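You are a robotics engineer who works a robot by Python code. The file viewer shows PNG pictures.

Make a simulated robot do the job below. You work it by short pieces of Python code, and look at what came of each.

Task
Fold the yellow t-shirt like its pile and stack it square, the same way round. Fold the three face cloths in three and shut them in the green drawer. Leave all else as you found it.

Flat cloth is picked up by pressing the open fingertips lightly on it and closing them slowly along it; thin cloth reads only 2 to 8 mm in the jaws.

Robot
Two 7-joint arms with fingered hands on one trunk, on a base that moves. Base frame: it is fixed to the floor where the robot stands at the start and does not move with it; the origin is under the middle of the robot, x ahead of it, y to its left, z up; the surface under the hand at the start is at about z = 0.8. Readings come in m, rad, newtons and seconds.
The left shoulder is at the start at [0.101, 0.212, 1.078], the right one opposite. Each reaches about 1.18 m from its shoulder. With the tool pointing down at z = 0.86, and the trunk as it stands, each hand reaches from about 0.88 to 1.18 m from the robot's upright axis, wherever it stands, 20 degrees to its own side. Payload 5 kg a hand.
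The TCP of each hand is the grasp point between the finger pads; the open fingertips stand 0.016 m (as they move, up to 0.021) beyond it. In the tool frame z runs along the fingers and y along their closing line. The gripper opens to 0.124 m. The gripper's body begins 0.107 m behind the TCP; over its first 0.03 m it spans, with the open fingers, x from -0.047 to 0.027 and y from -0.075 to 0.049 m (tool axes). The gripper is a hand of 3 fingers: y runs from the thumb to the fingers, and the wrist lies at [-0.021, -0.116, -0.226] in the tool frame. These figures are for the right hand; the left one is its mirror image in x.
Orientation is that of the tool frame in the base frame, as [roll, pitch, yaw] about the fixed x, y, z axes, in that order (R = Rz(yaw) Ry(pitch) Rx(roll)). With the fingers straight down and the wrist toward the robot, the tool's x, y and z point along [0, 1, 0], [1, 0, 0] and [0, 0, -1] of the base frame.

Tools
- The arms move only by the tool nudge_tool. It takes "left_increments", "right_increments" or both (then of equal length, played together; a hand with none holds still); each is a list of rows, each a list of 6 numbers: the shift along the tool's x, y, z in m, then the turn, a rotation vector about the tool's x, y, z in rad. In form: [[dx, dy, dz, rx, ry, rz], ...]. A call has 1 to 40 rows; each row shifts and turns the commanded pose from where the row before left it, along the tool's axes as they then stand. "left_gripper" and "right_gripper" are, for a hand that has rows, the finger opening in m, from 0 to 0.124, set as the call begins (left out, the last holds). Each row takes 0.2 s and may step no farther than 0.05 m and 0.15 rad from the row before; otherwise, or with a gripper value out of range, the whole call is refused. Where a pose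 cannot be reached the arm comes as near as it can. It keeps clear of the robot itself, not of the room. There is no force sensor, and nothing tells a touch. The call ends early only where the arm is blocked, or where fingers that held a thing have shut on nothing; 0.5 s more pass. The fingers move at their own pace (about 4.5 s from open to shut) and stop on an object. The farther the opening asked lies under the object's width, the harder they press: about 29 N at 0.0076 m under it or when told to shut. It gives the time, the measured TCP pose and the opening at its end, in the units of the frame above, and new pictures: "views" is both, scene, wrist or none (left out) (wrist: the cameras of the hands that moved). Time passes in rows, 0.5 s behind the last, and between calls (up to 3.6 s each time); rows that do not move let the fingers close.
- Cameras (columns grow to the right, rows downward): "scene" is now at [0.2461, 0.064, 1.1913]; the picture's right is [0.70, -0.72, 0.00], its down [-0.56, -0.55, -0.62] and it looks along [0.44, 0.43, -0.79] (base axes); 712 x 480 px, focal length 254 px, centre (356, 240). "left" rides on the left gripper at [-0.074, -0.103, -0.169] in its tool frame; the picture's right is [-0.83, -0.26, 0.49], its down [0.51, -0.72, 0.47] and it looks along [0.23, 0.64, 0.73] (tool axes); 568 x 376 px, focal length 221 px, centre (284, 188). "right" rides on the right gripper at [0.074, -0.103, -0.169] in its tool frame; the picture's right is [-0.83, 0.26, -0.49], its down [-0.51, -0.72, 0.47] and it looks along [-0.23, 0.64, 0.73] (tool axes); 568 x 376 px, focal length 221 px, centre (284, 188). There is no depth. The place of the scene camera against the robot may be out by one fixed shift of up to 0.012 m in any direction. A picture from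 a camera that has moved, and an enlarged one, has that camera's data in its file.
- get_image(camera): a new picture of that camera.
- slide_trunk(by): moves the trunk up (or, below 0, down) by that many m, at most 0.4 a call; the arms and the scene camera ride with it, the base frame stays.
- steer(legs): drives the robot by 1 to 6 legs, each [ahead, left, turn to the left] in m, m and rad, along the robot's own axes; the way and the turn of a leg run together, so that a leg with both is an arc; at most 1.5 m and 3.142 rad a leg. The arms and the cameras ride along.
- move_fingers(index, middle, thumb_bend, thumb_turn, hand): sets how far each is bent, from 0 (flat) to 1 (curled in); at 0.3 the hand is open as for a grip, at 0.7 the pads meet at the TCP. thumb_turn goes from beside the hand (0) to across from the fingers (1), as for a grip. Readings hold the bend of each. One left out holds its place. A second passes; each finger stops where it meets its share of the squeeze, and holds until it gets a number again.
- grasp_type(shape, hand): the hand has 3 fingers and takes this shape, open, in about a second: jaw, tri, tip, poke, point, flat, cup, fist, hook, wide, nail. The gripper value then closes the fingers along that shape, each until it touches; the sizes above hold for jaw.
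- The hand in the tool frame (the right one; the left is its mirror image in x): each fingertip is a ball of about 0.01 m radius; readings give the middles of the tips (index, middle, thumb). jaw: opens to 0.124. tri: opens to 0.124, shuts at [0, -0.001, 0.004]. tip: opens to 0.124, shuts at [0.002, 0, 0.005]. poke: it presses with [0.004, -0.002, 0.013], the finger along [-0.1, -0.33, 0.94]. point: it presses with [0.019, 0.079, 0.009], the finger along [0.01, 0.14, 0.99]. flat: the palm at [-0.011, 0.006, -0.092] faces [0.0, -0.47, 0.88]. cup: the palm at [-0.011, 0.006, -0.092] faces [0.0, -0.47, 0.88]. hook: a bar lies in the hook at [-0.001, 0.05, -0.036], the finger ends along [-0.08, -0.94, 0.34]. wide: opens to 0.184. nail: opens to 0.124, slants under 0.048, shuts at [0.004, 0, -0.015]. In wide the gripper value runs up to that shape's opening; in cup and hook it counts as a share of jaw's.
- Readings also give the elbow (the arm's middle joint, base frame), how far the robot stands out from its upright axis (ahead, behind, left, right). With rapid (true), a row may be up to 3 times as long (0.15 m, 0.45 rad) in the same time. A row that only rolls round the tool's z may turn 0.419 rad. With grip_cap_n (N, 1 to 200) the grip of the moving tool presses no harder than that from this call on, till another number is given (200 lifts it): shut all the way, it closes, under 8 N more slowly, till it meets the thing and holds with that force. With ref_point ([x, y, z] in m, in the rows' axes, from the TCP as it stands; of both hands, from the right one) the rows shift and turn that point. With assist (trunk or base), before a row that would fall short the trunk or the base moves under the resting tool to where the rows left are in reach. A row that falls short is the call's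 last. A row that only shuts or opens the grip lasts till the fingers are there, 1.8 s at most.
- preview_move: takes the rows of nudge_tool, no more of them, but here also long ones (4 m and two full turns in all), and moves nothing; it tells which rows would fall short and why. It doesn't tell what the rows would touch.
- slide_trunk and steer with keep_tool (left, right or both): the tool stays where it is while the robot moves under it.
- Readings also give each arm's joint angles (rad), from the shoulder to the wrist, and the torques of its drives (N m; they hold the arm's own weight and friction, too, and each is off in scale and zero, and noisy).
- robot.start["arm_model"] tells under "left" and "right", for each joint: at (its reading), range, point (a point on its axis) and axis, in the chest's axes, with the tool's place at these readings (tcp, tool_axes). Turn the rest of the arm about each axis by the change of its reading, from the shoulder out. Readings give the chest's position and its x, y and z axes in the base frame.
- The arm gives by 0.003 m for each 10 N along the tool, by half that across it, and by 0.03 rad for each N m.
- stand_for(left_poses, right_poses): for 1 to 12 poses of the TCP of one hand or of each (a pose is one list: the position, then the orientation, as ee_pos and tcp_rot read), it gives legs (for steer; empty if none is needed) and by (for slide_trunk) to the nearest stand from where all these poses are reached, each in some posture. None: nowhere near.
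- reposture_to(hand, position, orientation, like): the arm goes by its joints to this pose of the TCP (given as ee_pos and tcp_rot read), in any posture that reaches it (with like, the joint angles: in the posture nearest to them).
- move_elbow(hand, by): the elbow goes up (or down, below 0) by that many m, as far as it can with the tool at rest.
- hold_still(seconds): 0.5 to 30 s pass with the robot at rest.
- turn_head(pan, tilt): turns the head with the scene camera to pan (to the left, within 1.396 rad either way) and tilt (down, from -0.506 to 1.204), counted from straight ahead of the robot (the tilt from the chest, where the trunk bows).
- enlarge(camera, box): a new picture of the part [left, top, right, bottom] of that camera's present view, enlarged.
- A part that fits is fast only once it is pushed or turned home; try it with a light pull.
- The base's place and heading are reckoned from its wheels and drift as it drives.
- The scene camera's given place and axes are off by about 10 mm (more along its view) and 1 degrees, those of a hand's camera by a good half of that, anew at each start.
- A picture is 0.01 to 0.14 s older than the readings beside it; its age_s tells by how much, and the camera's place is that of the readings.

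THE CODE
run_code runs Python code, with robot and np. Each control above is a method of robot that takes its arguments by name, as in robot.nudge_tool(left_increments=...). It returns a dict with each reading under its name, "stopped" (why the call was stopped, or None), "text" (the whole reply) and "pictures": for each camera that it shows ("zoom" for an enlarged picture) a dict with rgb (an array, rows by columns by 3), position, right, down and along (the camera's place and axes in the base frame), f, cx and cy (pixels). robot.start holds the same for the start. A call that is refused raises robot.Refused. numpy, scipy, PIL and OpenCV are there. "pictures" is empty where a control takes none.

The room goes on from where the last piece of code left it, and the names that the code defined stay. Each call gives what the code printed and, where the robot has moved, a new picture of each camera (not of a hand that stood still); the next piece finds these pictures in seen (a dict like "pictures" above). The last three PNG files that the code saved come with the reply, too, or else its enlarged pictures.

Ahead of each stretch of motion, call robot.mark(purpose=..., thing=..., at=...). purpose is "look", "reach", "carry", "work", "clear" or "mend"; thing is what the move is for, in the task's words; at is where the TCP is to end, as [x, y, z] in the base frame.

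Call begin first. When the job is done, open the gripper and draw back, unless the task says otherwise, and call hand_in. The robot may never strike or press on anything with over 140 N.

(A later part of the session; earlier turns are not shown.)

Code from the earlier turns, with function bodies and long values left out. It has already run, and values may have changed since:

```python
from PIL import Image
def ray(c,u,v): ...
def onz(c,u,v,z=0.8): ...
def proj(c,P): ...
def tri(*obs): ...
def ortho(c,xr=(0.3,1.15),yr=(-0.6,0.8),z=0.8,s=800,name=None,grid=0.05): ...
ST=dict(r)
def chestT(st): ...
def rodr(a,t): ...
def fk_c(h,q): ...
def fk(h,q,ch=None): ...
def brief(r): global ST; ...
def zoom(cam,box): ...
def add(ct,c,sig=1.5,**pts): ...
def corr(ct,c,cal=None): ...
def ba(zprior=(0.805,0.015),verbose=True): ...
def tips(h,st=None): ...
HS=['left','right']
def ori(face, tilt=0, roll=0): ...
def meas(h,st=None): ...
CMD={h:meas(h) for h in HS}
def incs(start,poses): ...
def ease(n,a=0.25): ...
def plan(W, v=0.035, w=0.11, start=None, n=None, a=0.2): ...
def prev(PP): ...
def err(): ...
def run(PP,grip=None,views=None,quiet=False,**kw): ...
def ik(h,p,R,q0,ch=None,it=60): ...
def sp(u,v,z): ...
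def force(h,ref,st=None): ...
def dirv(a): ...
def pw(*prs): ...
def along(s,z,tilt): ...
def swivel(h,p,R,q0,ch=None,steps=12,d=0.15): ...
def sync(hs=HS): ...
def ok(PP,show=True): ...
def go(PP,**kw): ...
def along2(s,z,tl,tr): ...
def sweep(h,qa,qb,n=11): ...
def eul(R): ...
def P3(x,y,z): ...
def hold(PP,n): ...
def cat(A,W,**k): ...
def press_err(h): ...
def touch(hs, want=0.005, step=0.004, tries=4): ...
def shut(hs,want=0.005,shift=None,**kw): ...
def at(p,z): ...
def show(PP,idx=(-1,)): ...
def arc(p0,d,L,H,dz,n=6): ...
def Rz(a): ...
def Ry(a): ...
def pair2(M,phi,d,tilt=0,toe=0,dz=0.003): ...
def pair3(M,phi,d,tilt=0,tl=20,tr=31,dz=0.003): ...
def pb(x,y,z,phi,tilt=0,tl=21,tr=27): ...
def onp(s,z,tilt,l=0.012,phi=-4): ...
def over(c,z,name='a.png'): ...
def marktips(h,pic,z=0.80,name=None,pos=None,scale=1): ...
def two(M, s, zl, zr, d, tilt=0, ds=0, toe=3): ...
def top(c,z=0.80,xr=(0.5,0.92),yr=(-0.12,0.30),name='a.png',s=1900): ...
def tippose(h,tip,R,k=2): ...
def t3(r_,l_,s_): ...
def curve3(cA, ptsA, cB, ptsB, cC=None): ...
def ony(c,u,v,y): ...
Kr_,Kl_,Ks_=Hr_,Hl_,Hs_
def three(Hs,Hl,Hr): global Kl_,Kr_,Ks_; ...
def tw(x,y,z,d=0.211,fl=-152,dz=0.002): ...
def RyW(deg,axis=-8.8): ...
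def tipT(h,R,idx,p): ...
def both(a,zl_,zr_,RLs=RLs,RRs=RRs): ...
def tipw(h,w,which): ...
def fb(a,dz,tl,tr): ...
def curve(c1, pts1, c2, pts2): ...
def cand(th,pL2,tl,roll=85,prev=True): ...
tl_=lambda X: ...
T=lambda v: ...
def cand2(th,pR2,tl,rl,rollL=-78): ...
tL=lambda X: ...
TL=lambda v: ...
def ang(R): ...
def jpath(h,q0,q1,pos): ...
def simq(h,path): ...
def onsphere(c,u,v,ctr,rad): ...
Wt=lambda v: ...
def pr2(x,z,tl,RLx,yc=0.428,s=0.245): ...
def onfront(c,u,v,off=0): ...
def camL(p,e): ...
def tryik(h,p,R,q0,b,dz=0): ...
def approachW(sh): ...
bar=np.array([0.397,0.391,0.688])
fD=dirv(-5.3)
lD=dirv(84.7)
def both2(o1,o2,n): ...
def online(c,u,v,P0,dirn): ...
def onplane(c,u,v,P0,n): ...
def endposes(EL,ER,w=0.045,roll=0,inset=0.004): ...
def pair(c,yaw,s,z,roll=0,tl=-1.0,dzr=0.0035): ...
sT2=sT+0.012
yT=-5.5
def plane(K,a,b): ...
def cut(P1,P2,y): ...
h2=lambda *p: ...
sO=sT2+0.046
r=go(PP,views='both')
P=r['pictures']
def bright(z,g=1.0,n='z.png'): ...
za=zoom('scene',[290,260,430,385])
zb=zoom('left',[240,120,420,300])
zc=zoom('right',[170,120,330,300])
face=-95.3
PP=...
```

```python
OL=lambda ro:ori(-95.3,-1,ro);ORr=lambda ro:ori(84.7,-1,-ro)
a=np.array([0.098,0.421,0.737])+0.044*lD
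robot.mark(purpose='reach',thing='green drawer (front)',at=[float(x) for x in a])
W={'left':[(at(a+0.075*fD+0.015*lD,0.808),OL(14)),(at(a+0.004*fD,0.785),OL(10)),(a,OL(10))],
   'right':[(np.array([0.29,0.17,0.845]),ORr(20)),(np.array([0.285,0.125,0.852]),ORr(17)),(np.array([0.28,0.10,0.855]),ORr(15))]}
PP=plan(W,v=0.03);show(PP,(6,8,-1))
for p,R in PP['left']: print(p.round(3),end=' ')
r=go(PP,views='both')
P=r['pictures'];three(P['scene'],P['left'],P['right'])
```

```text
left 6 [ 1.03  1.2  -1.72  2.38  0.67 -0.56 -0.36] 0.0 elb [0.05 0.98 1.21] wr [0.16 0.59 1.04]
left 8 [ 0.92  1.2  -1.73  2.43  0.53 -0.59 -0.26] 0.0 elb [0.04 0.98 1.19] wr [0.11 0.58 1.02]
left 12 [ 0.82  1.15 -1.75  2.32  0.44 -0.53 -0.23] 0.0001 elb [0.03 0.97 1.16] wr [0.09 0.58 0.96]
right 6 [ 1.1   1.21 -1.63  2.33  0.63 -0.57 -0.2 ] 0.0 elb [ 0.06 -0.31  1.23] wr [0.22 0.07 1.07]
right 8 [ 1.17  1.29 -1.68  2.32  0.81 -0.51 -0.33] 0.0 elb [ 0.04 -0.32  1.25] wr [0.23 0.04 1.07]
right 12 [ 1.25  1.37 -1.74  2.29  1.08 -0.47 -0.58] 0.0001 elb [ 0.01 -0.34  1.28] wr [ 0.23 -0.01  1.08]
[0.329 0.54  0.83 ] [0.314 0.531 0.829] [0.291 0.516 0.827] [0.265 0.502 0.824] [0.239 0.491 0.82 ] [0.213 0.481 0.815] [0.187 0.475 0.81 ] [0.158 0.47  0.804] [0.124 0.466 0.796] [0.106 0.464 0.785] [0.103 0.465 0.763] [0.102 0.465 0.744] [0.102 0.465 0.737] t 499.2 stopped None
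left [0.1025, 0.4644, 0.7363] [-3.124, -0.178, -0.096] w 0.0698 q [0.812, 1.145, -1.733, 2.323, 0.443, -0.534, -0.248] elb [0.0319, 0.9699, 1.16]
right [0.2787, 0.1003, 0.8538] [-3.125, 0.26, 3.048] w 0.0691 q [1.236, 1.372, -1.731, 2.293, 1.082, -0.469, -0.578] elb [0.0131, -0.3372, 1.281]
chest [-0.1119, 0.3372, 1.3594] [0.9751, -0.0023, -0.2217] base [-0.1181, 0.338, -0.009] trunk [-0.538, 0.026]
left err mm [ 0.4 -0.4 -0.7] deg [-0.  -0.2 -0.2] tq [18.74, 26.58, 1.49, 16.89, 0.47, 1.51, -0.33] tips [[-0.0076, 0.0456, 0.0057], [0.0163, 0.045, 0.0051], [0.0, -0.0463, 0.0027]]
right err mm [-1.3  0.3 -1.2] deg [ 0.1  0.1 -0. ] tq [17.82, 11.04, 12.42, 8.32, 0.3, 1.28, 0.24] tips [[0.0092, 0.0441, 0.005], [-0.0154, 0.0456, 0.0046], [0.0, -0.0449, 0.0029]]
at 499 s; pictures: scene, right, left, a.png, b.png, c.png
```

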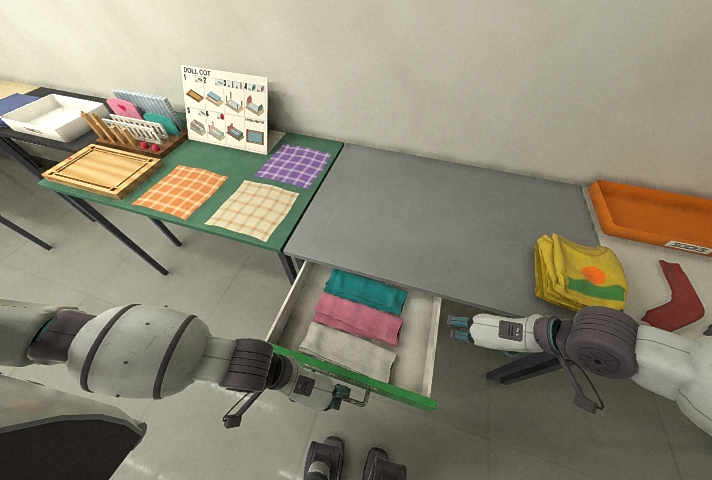

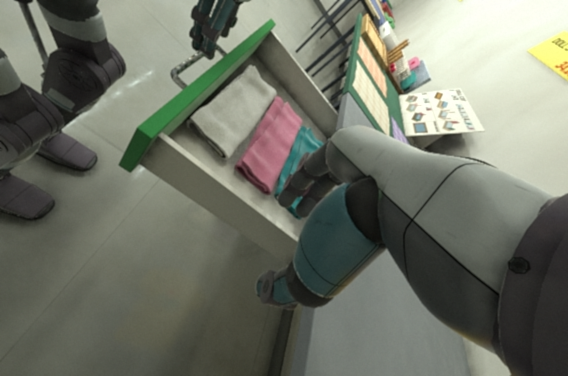

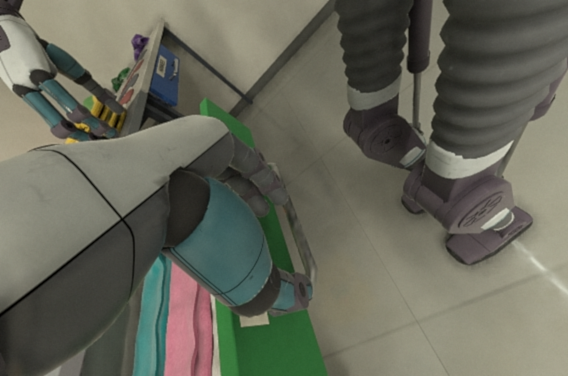

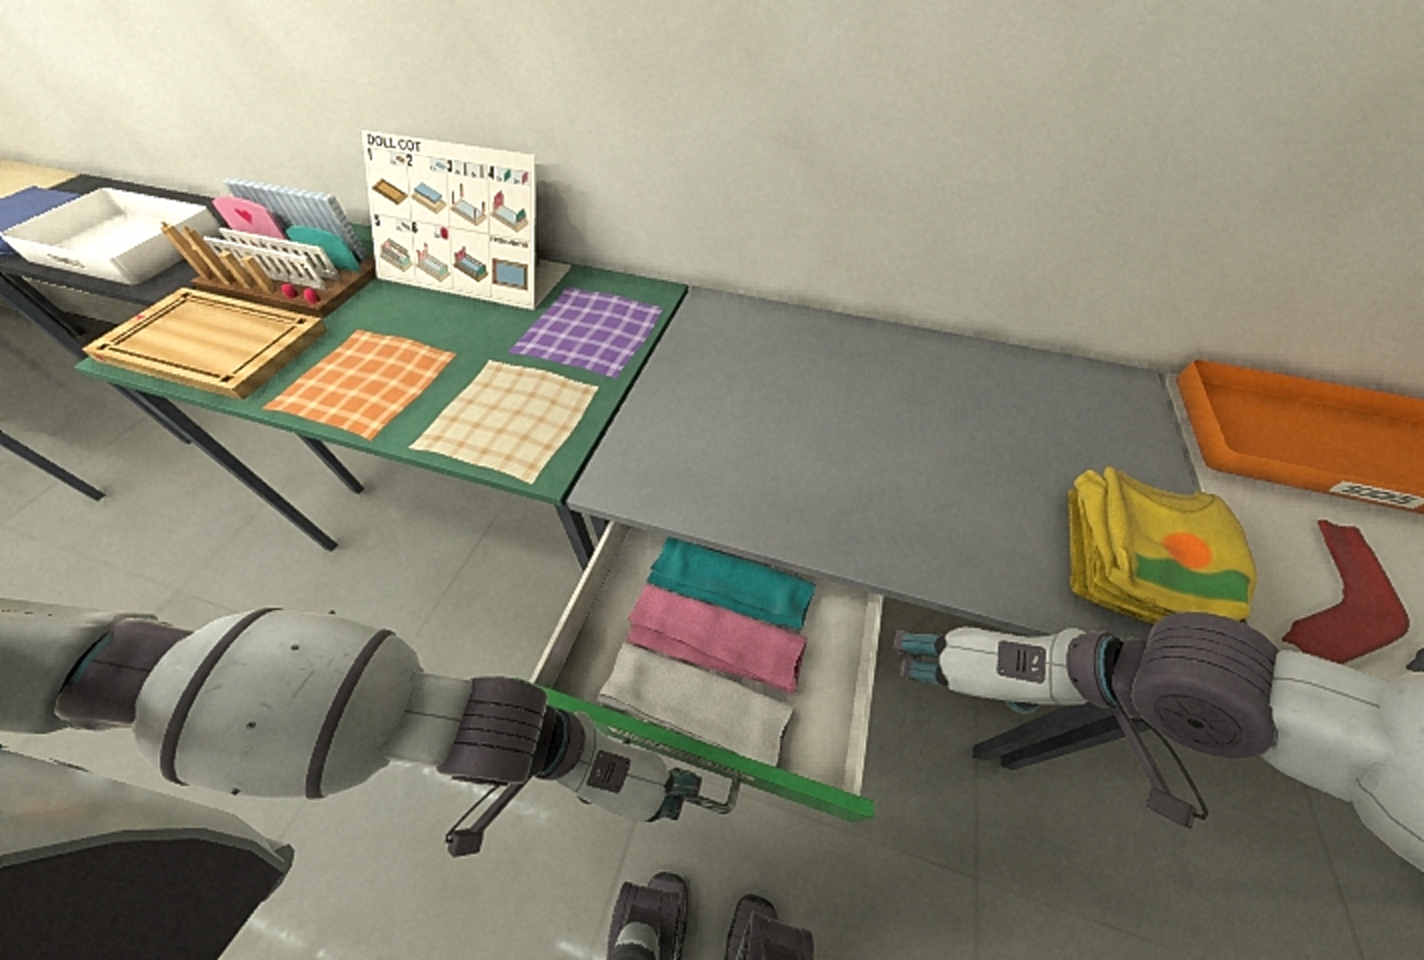

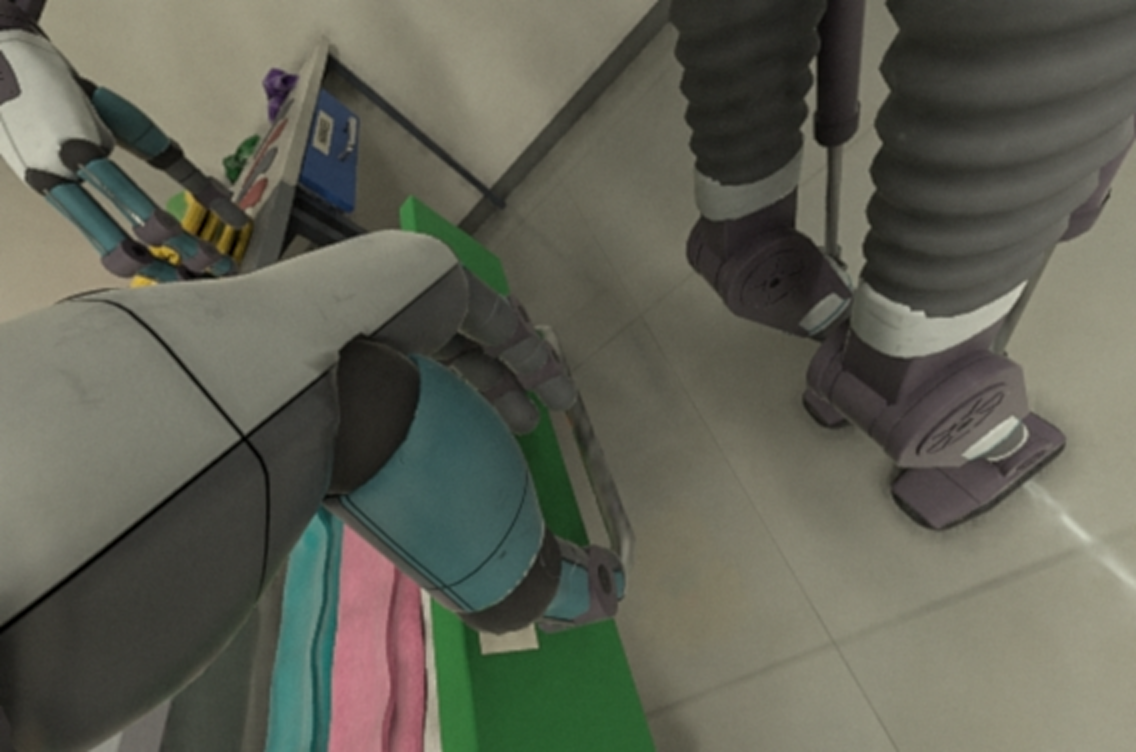

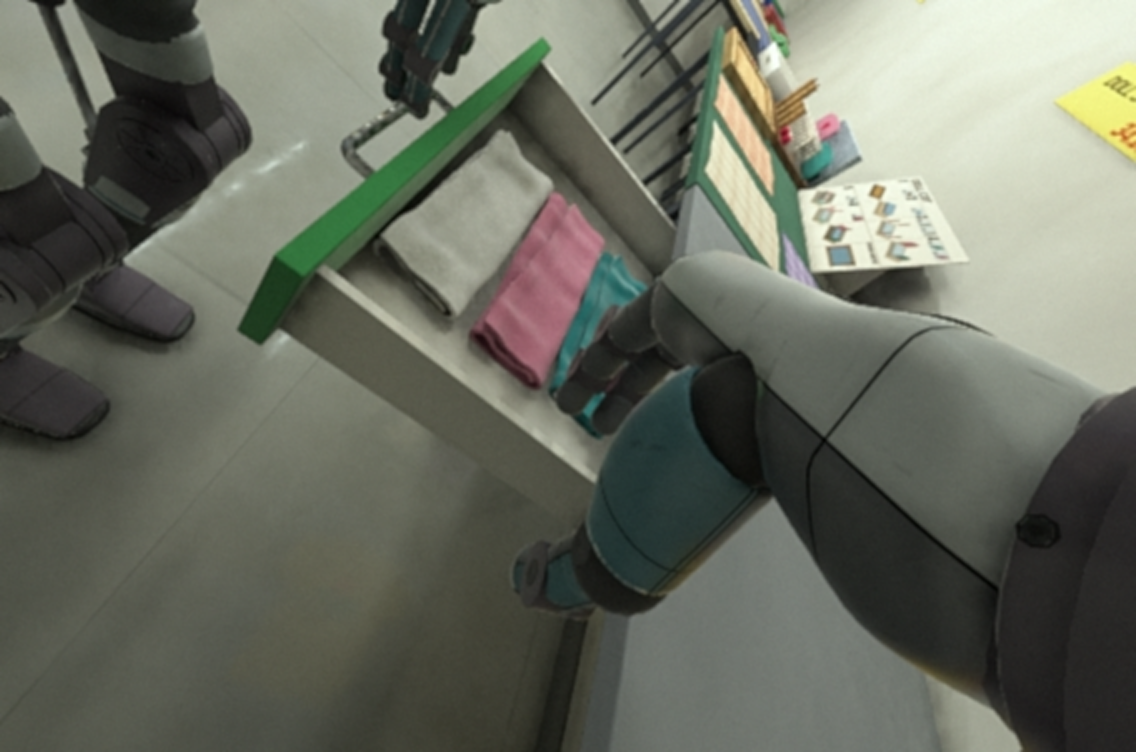

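```python
zs=zoom('scene',[280,258,430,392]);Zs=corr('scene',zs)
bright(zs,0.75,'a.png')
im=ortho(Zs,xr=(0.12,0.52),yr=(0.2,0.62),z=0.692,s=2000,name='b.png',grid=0.05)
print({h:(CMD[h][0].round(4),meas(h)[0]) for h in HS})
```

```text
{'left': (array([0.1021, 0.4648, 0.737 ]), array([0.1025, 0.4644, 0.7363])), 'right': (array([0.28 , 0.1  , 0.855]), array([0.2787, 0.1003, 0.8538]))}
at 499 s; pictures: a.png, b.png
```

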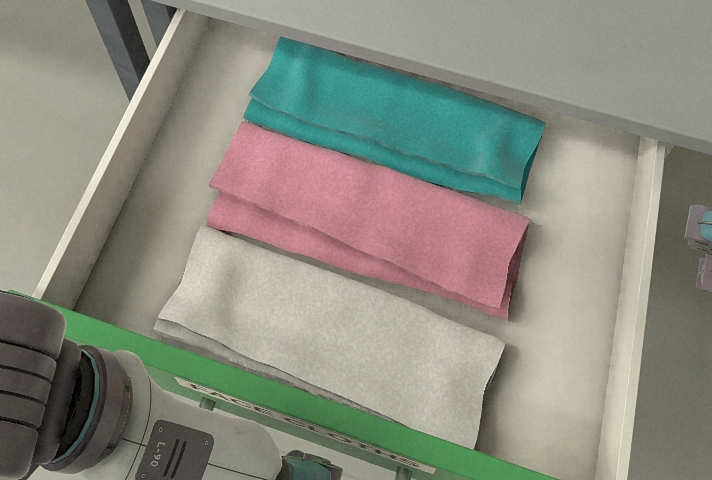

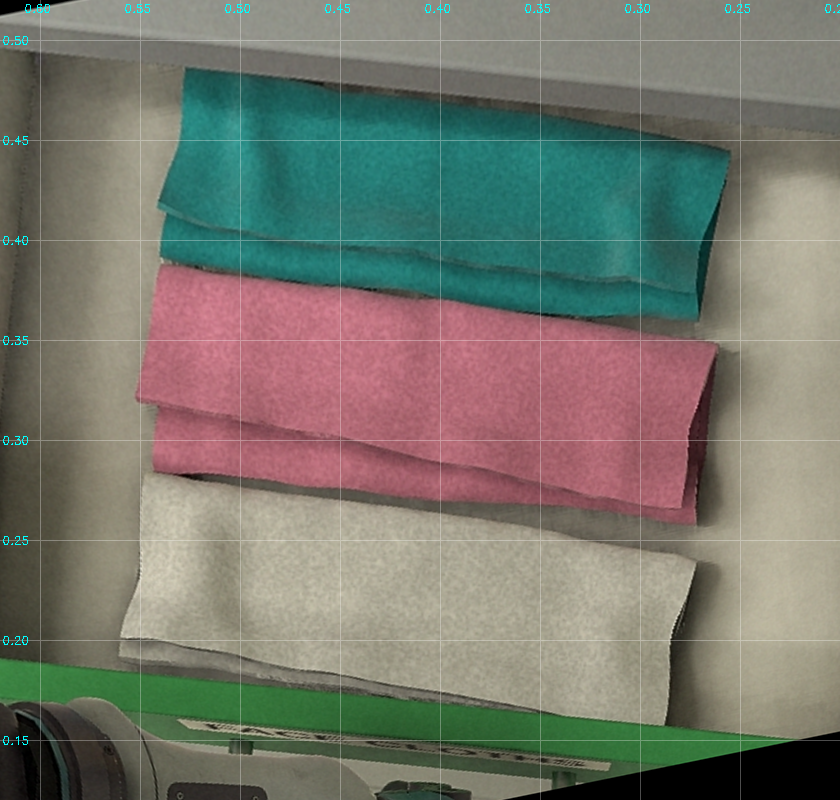

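```python
b=a+0.292*fD
robot.mark(purpose='work',thing='green drawer (push shut)',at=[float(x) for x in a+0.31*fD])
PP=plan({'left':[(b,OL(32))]},v=0.018,a=0.25)
r=go(PP,views='both')
P=r['pictures'];Pr=robot.get_image(camera='right')['pictures']['right'];three(P['scene'],P['left'],Pr)
```

```text
t 504.1 stopped None
left [0.39, 0.438, 0.7352] [-3.121, -0.548, -0.108] w 0.0701 q [1.072, 0.944, -1.684, 1.96, 0.531, -0.351, -0.387] elb [0.1391, 0.9149, 1.1479]
right [0.2783, 0.1003, 0.8539] [-3.125, 0.262, 3.048] w 0.0691 q [1.234, 1.37, -1.733, 2.292, 1.084, -0.468, -0.578] elb [0.0128, -0.336, 1.2819]
chest [-0.1129, 0.3372, 1.3597] [0.9757, -0.0023, -0.219] base [-0.1181, 0.338, -0.009] trunk [-0.538, 0.026]
left err mm [-2.8  0.2 -1.8] deg [ 0.2  0.6 -0.8] tq [44.84, 18.69, 10.52, 7.93, -1.0, 1.91, -0.38] tips [[-0.0076, 0.0456, 0.0057], [0.0163, 0.045, 0.0051], [0.0, -0.0463, 0.0027]]
right err mm [-1.7  0.3 -1.1] deg [ 0. -0. -0.] tq [18.05, 12.94, 12.4, 8.93, 0.4, 1.08, -0.09] tips [[0.0092, 0.0441, 0.005], [-0.0154, 0.0456, 0.0046], [0.0, -0.0449, 0.0029]]
at 504 s; pictures: scene, left, a.png, b.png, c.png
```

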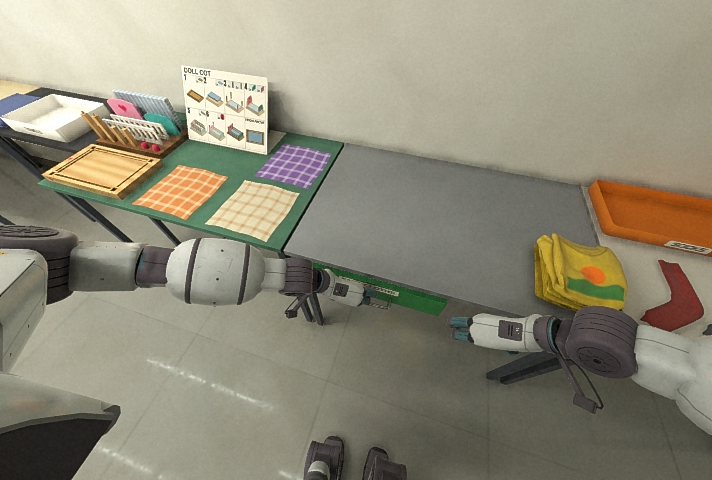

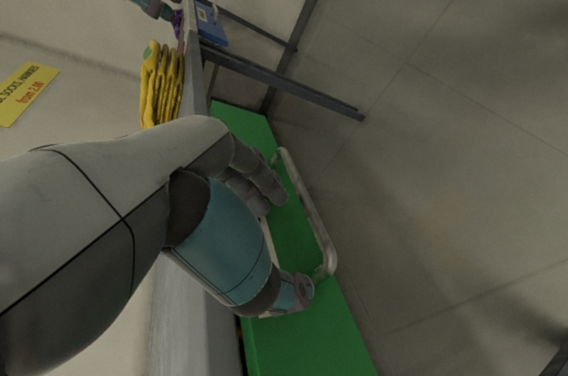

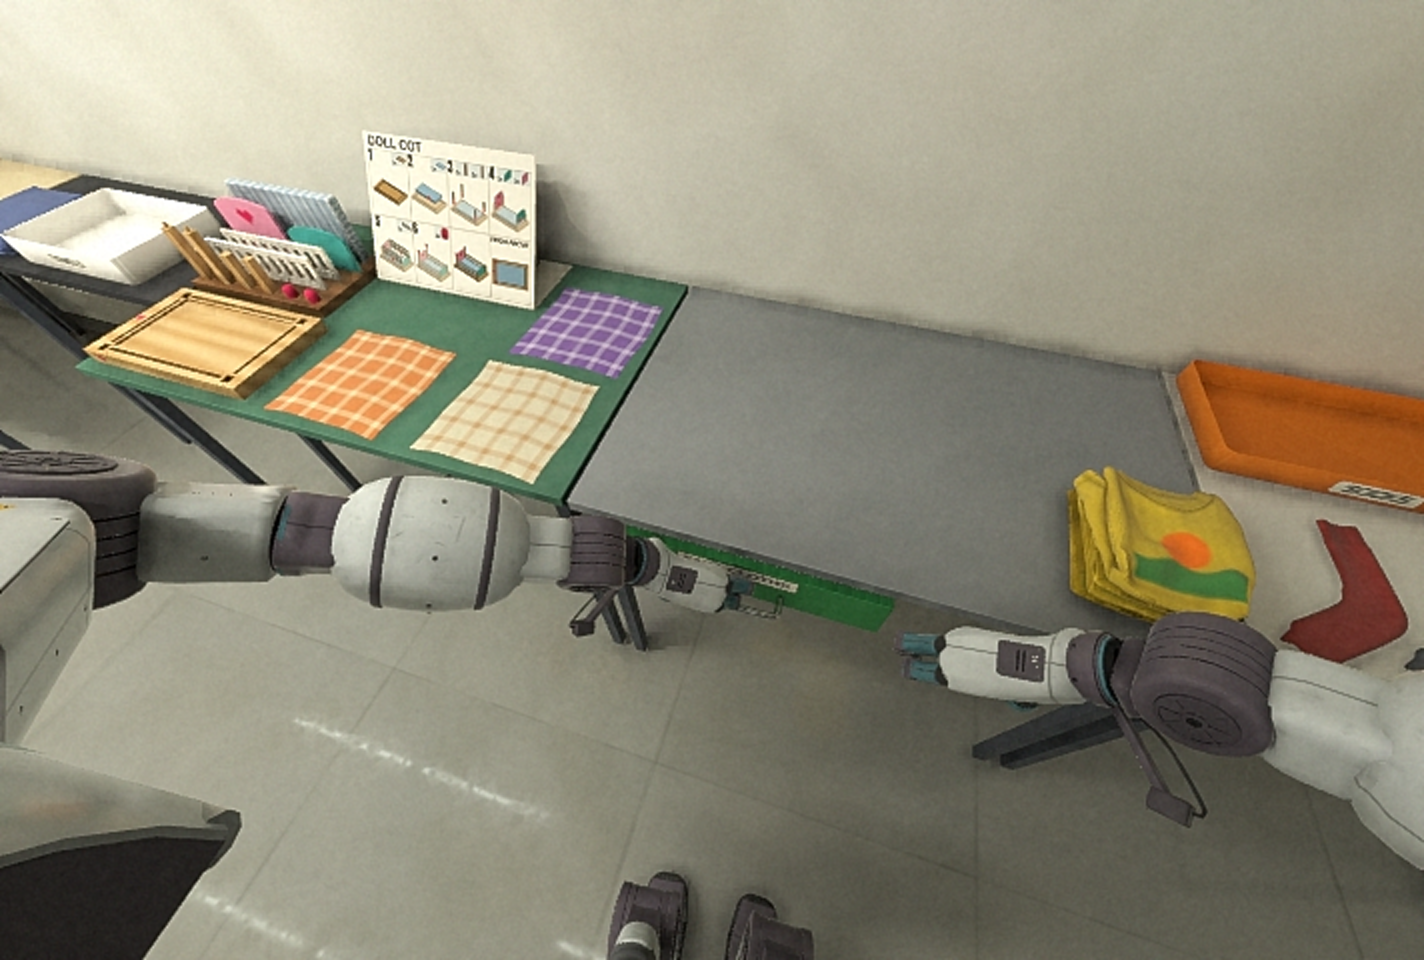

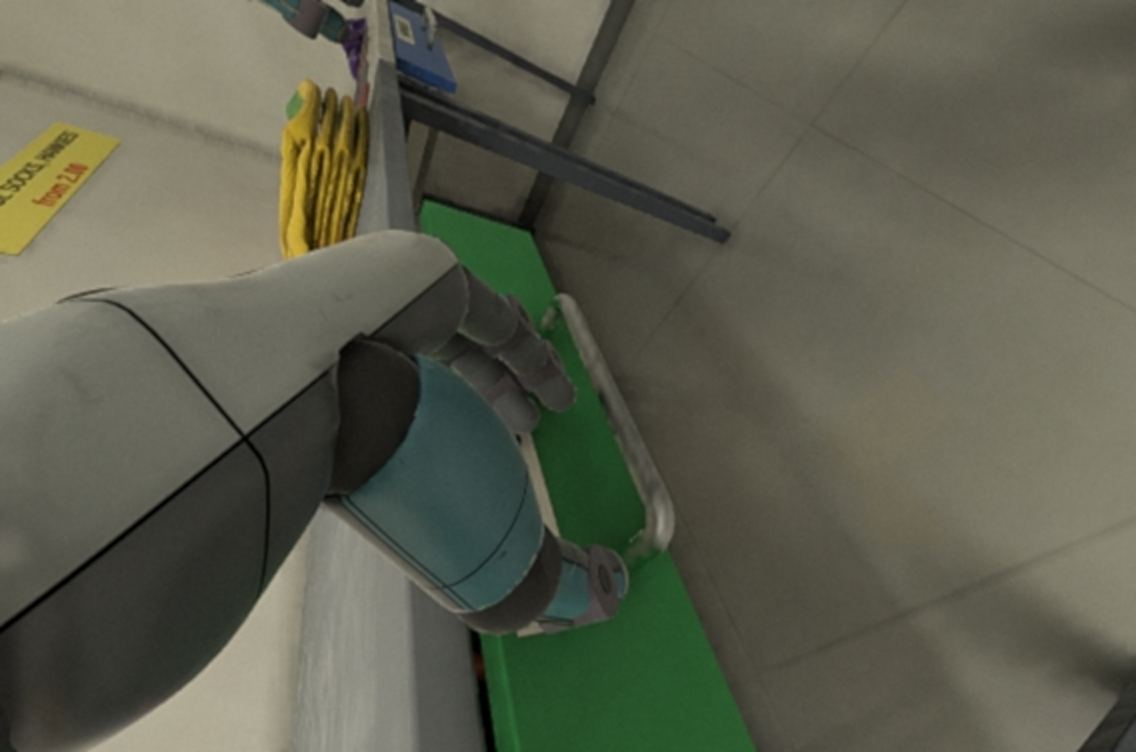

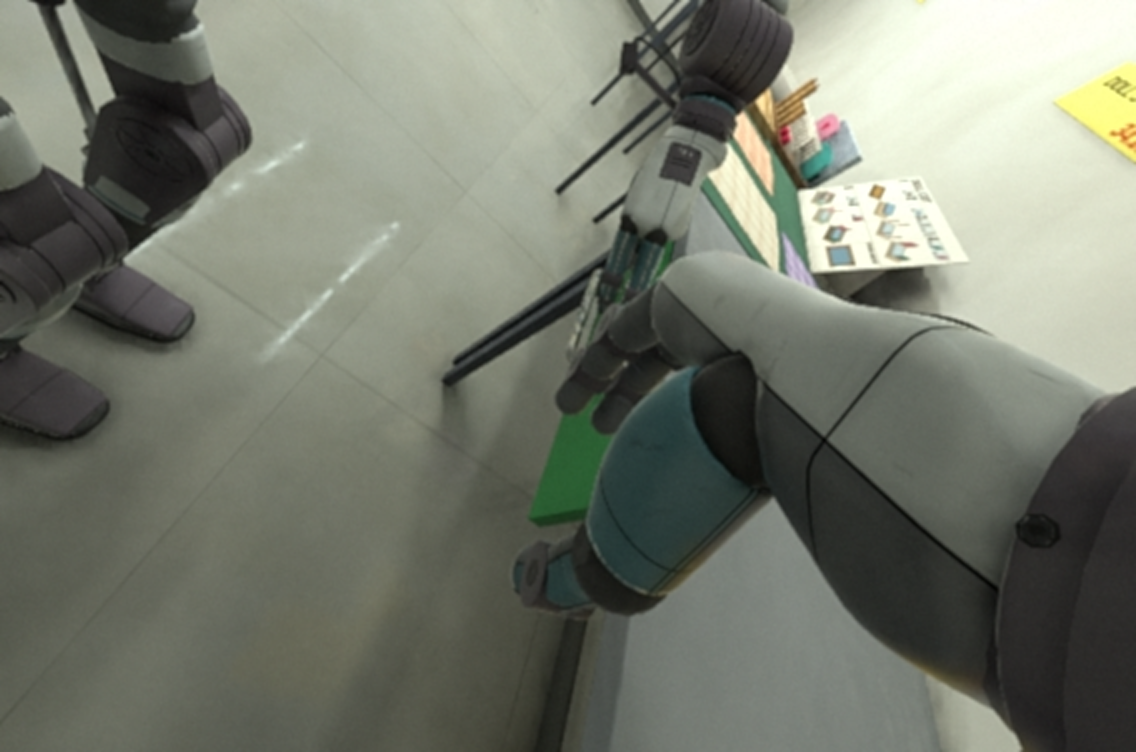

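```python
def lag(): return float((CMD['left'][0]-meas('left')[0])@fD)
prev=meas('left')[0]@fD
for st in (0.014,0.005,0.005,0.005,0.005):
    r=run(plan({'left':[(CMD['left'][0]+st*fD,CMD['left'][1])]},n=3 if st>0.01 else 2),quiet=True)
    now=meas('left')[0]@fD
    print(st,'moved',round(now-prev,4),'lag',round(lag(),4),meas('left')[0],ST['left_joint torques'],r['stopped']);prev=now
    if lag()>0.0058 or r['stopped']: break
P={c:robot.get_image(camera=c)['pictures'][c] for c in ['scene','left','right']}
three(P['scene'],P['left'],P['right'])
```

```text
0.014 moved 0.0147 lag 0.0021 [0.4046 0.436  0.7361] [41.19, 18.12, 8.24, 8.49, -0.46, 1.68, -0.3] None
0.005 moved 0.0031 lag 0.004 [0.4077 0.4356 0.7361] [47.78, 16.86, 10.86, 5.44, -1.08, 1.78, -0.46] None
0.005 moved -0.0001 lag 0.009 [0.4076 0.4353 0.7361] [56.51, 17.84, 15.31, 1.21, -2.48, 2.22, -0.62] None
at 507 s; pictures: scene, left, a.png, b.png, c.png
```

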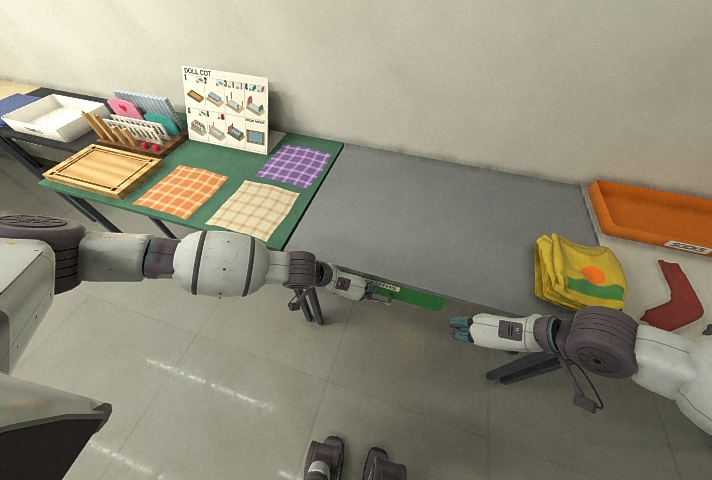

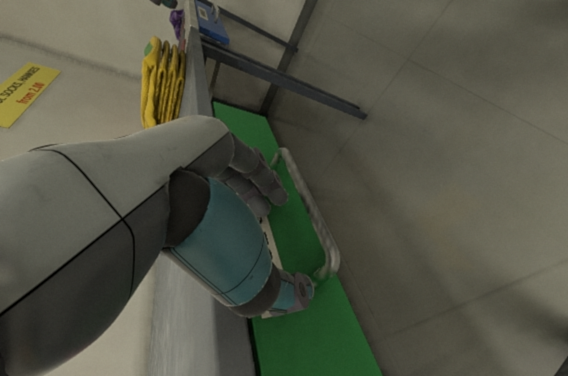

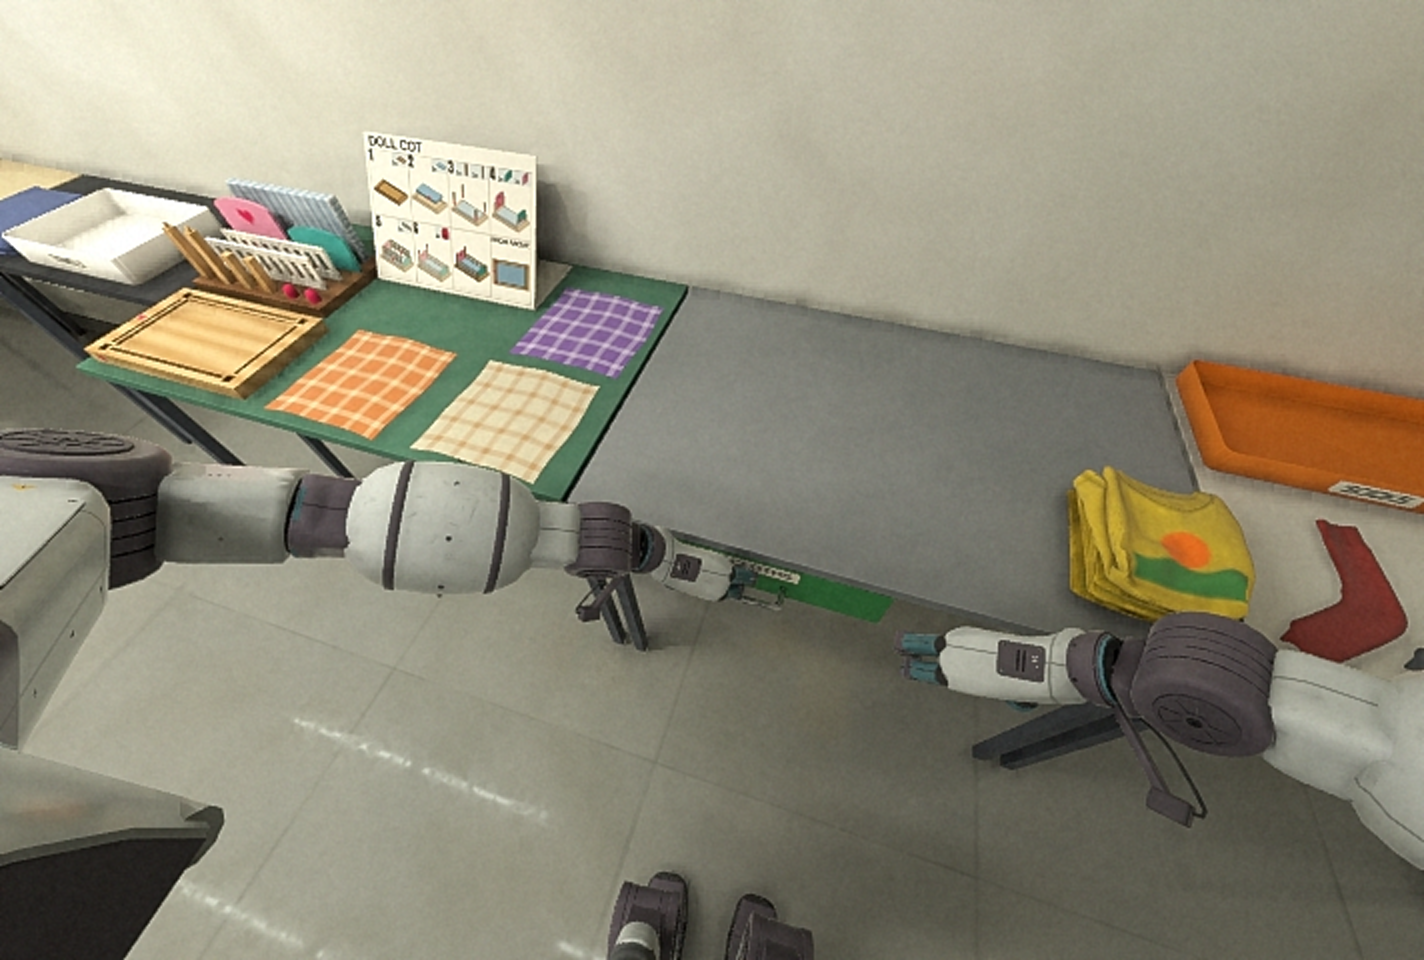

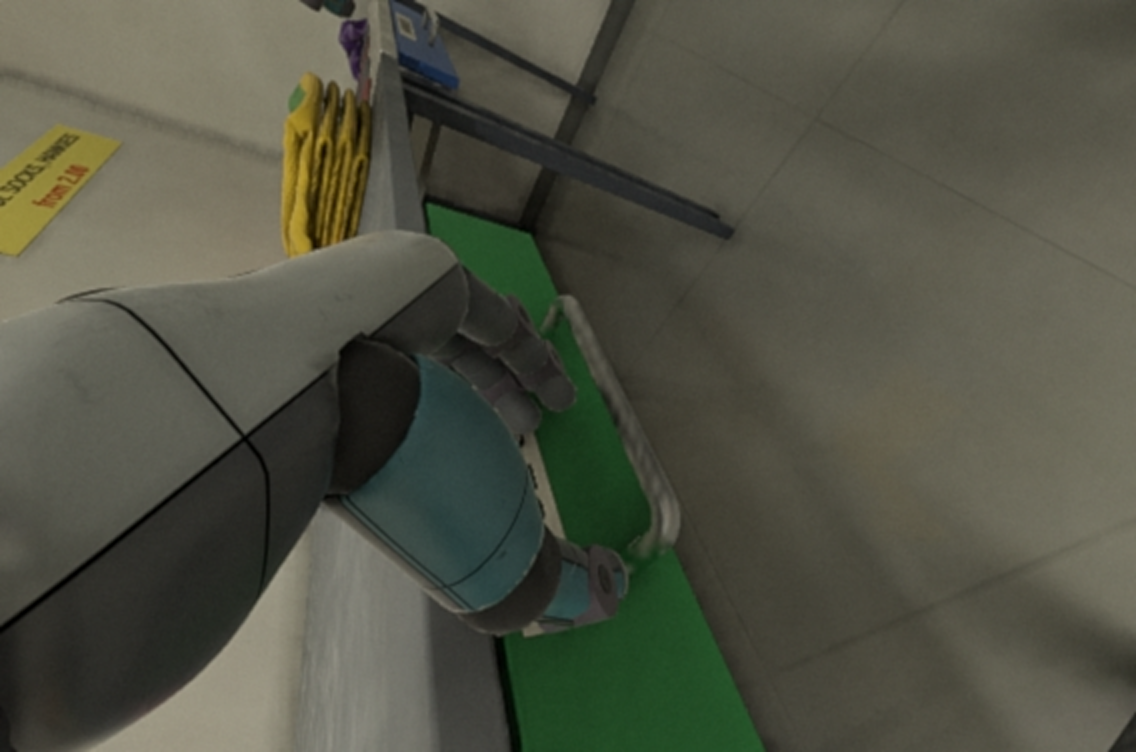

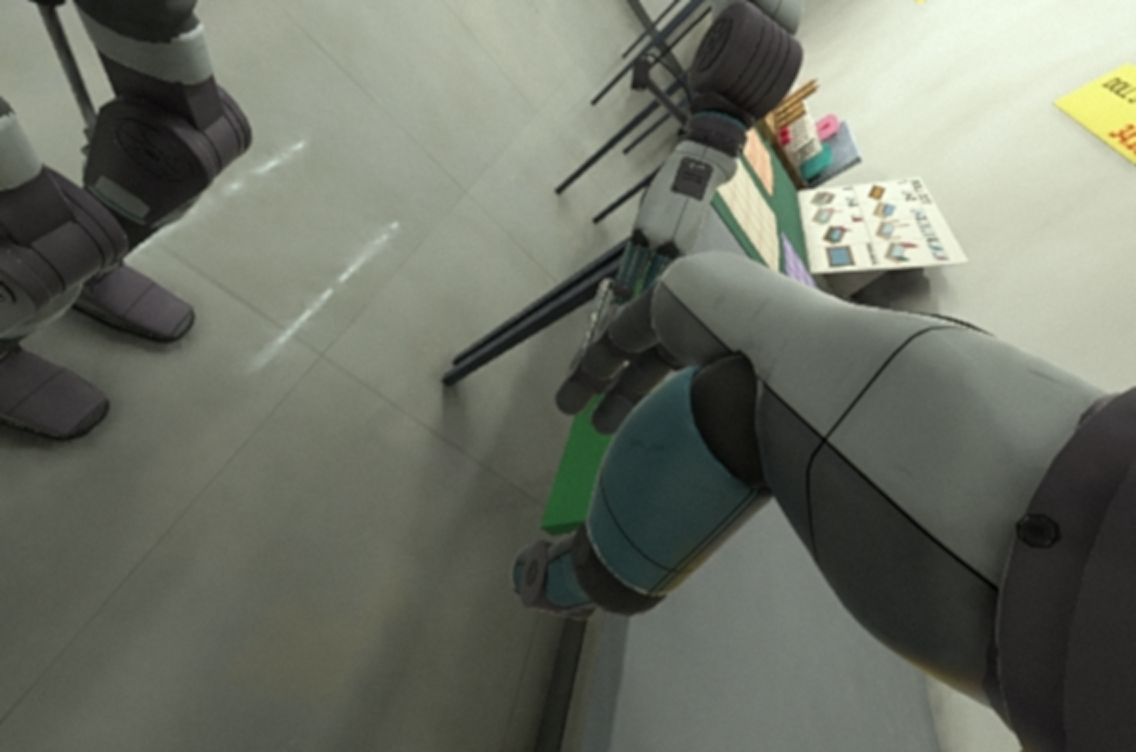

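```python
robot.mark(purpose='clear',thing='green drawer',at=[0.26,0.60,0.86])
pl=CMD['left'][0];pr,Rr=CMD['right']
W={'left':[(pl-0.05*fD+[0,0,0.008],OL(30)),(np.array([0.30,0.52,0.81]),OL(22)),(np.array([0.27,0.62,0.86]),OL(15))],
   'right':[(pr+[-0.004,-0.004,0.002],Rr),(pr+[-0.012,-0.012,0.006],Rr),(pr+[-0.02,-0.02,0.01],Rr)]}
PP=plan(W,v=0.028);show(PP)
r=go(PP,grip={'left':0.11,'right':0.11},views='both')
P=r['pictures'];three(P['scene'],P['left'],P['right'])
```

```text
left 12 [ 1.53  1.44 -2.02  2.23  1.6  -0.48 -1.22] 0.0002 elb [-0.01  1.02  1.32] wr [0.24 0.73 1.09]
right 12 [ 1.24  1.44 -1.75  2.32  1.15 -0.46 -0.66] 0.0 elb [-0.02 -0.34  1.3 ] wr [ 0.21 -0.03  1.09]
t 510.3 stopped None
left [0.2697, 0.6199, 0.859] [-3.125, -0.269, -0.097] w 0.1118 q [1.484, 1.449, -1.969, 2.236, 1.592, -0.48, -1.225] elb [-0.009, 1.0201, 1.314]
right [0.2595, 0.08, 0.8635] [-3.125, 0.26, 3.048] w 0.1086 q [1.234, 1.443, -1.74, 2.325, 1.143, -0.454, -0.66] elb [-0.0158, -0.3452, 1.299]
chest [-0.1126, 0.3375, 1.3596] [0.9756, -0.0023, -0.2198] base [-0.1181, 0.338, -0.009] trunk [-0.538, 0.026]
left err mm [-0.3 -0.1 -1. ] deg [-0.1 -0.4 -0.3] tq [23.66, 12.82, 6.07, 7.78, 0.9, 1.07, -0.3] tips [[-0.0094, 0.0642, 0.0045], [0.0162, 0.0649, 0.0046], [-0.0001, -0.0662, 0.0035]]
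right err mm [-0.5  0.  -1.5] deg [ 0.1  0.1 -0. ] tq [16.73, 10.99, 11.48, 8.92, 0.33, 1.39, 0.11] tips [[0.0086, 0.064, 0.0049], [-0.016, 0.0657, 0.0044], [-0.0009, -0.0664, 0.0028]]
at 510 s; pictures: scene, right, left, a.png, b.png, c.png
```

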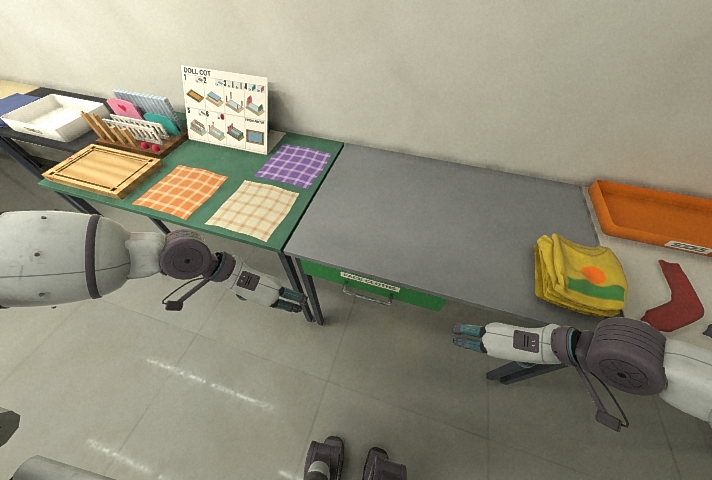

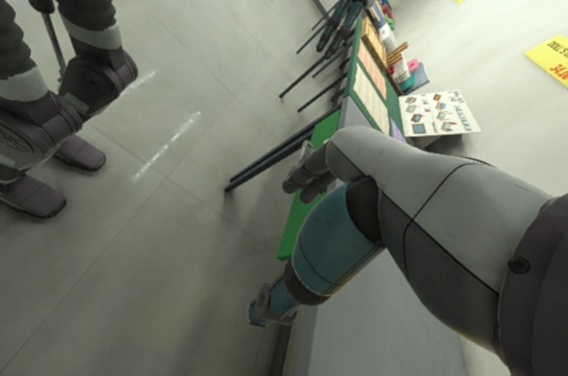

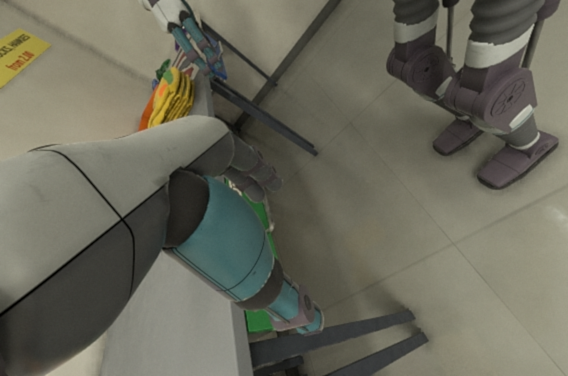

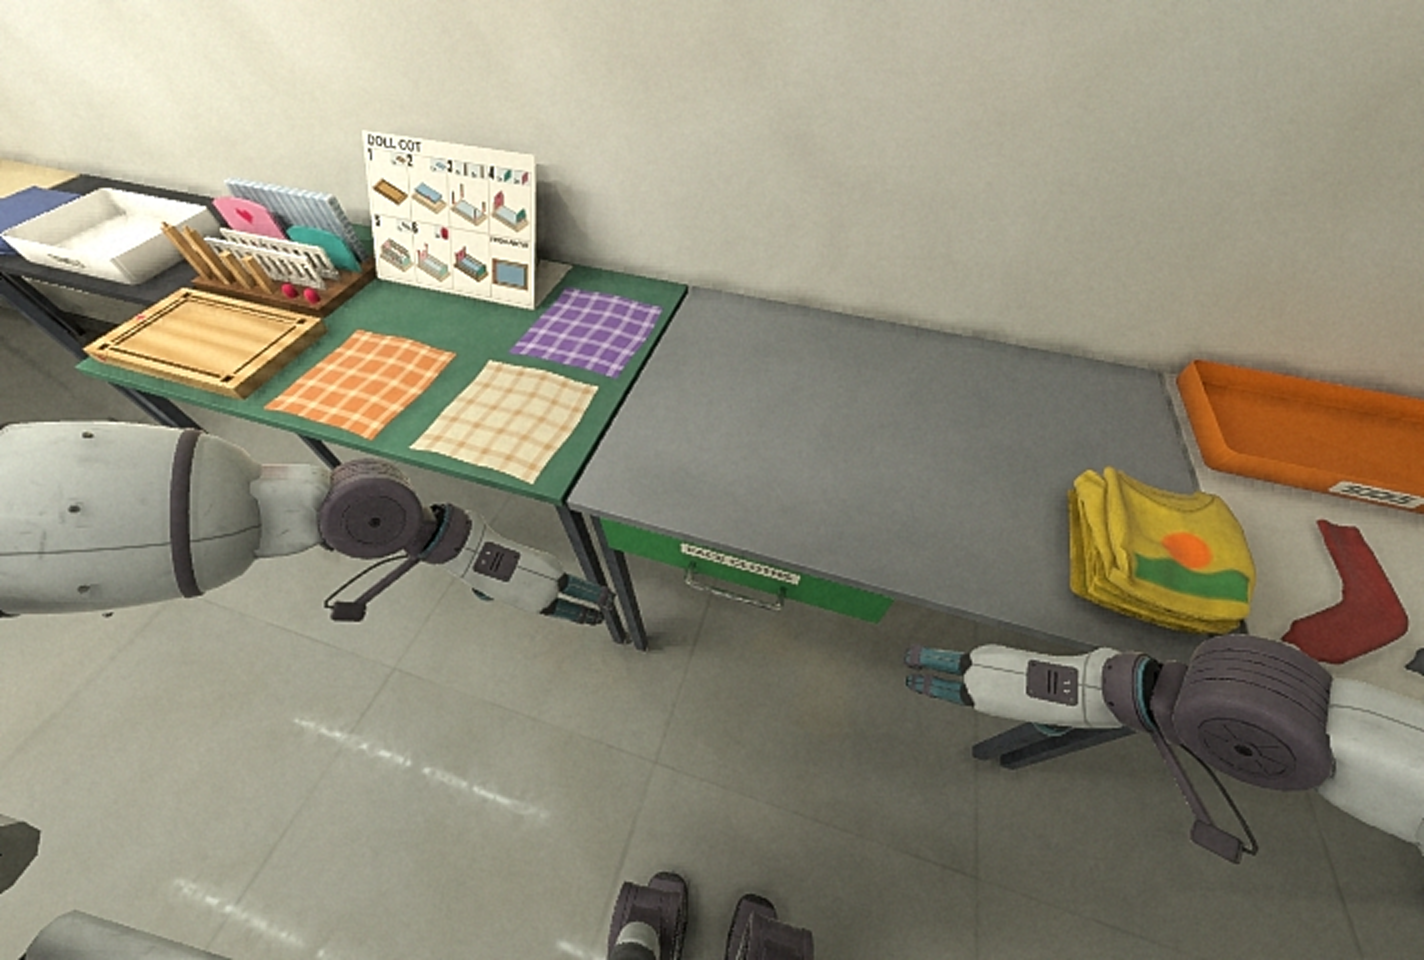

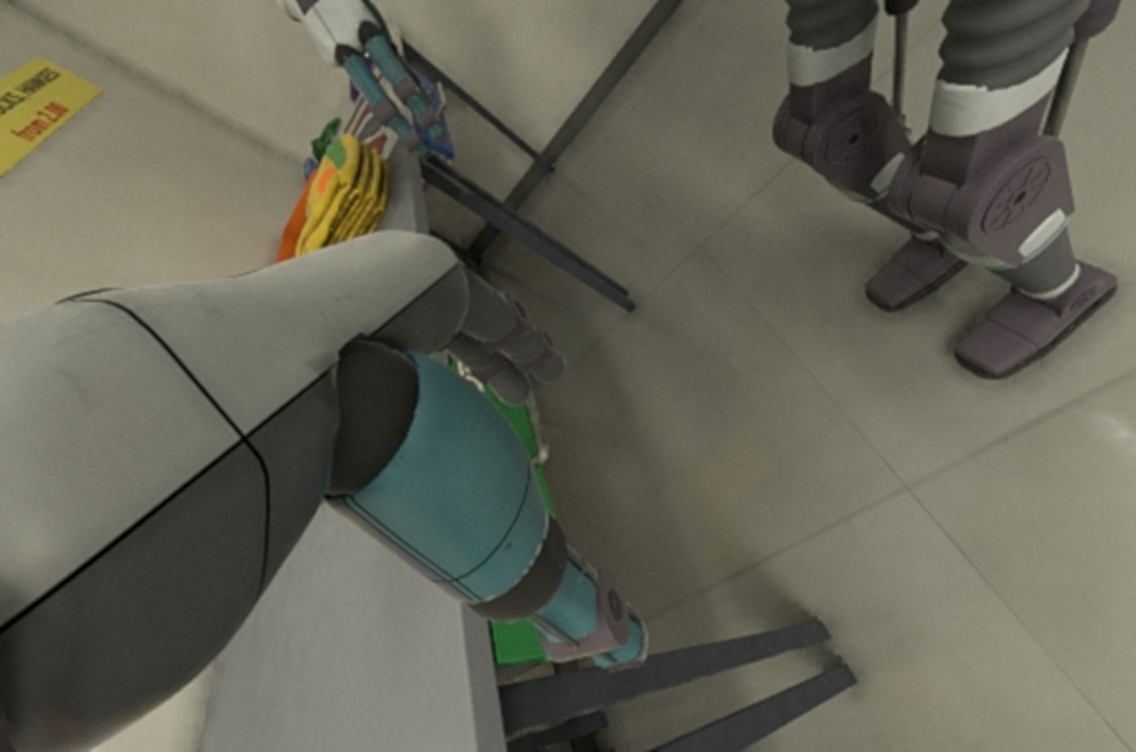

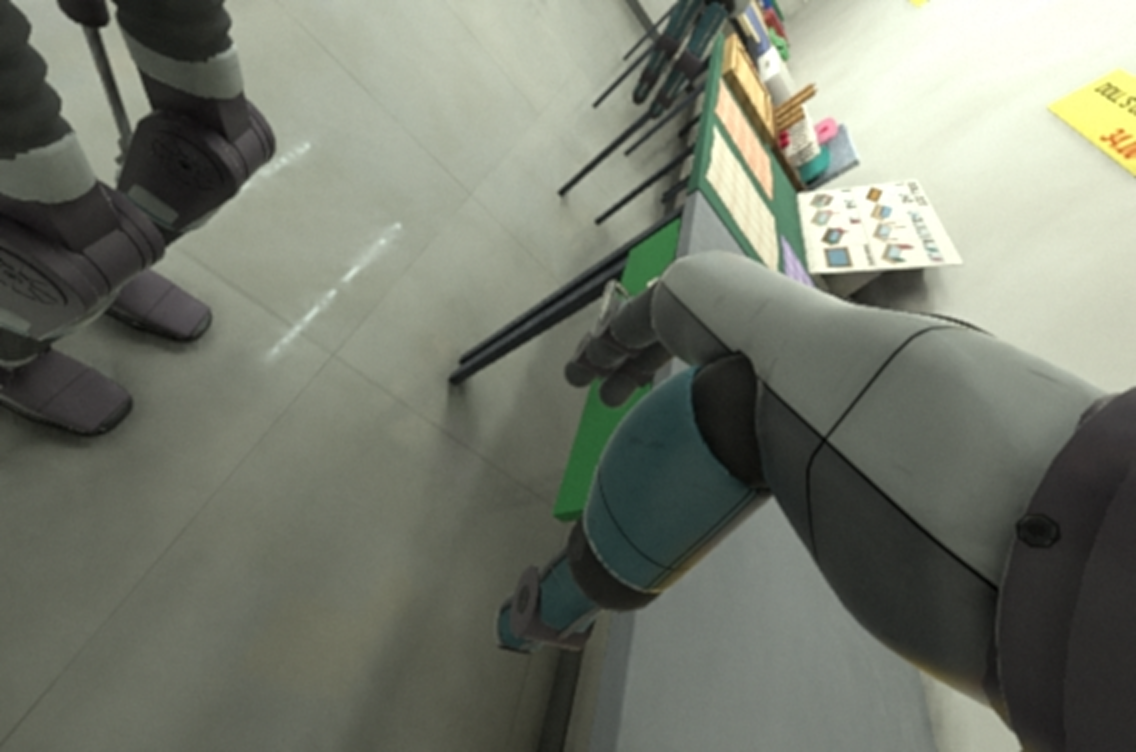

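```python
za=zoom('scene',[280,235,460,335]);Za=corr('scene',za);bright(za,0.8,'a.png')
zb=zoom('scene',[515,222,655,330]);bright(zb,0.9,'b.png')
zc=zoom('left',[130,55,220,135]);bright(zc,0.8,'c.png')
print('handle now',onz(Ks_,733/2,597/2,0.688).round(3),'; stored shut bar',bar)
```

```text
handle now [0.395 0.39  0.688] ; stored shut bar [0.397 0.391 0.688]
at 510 s; pictures: a.png, b.png, c.png
```

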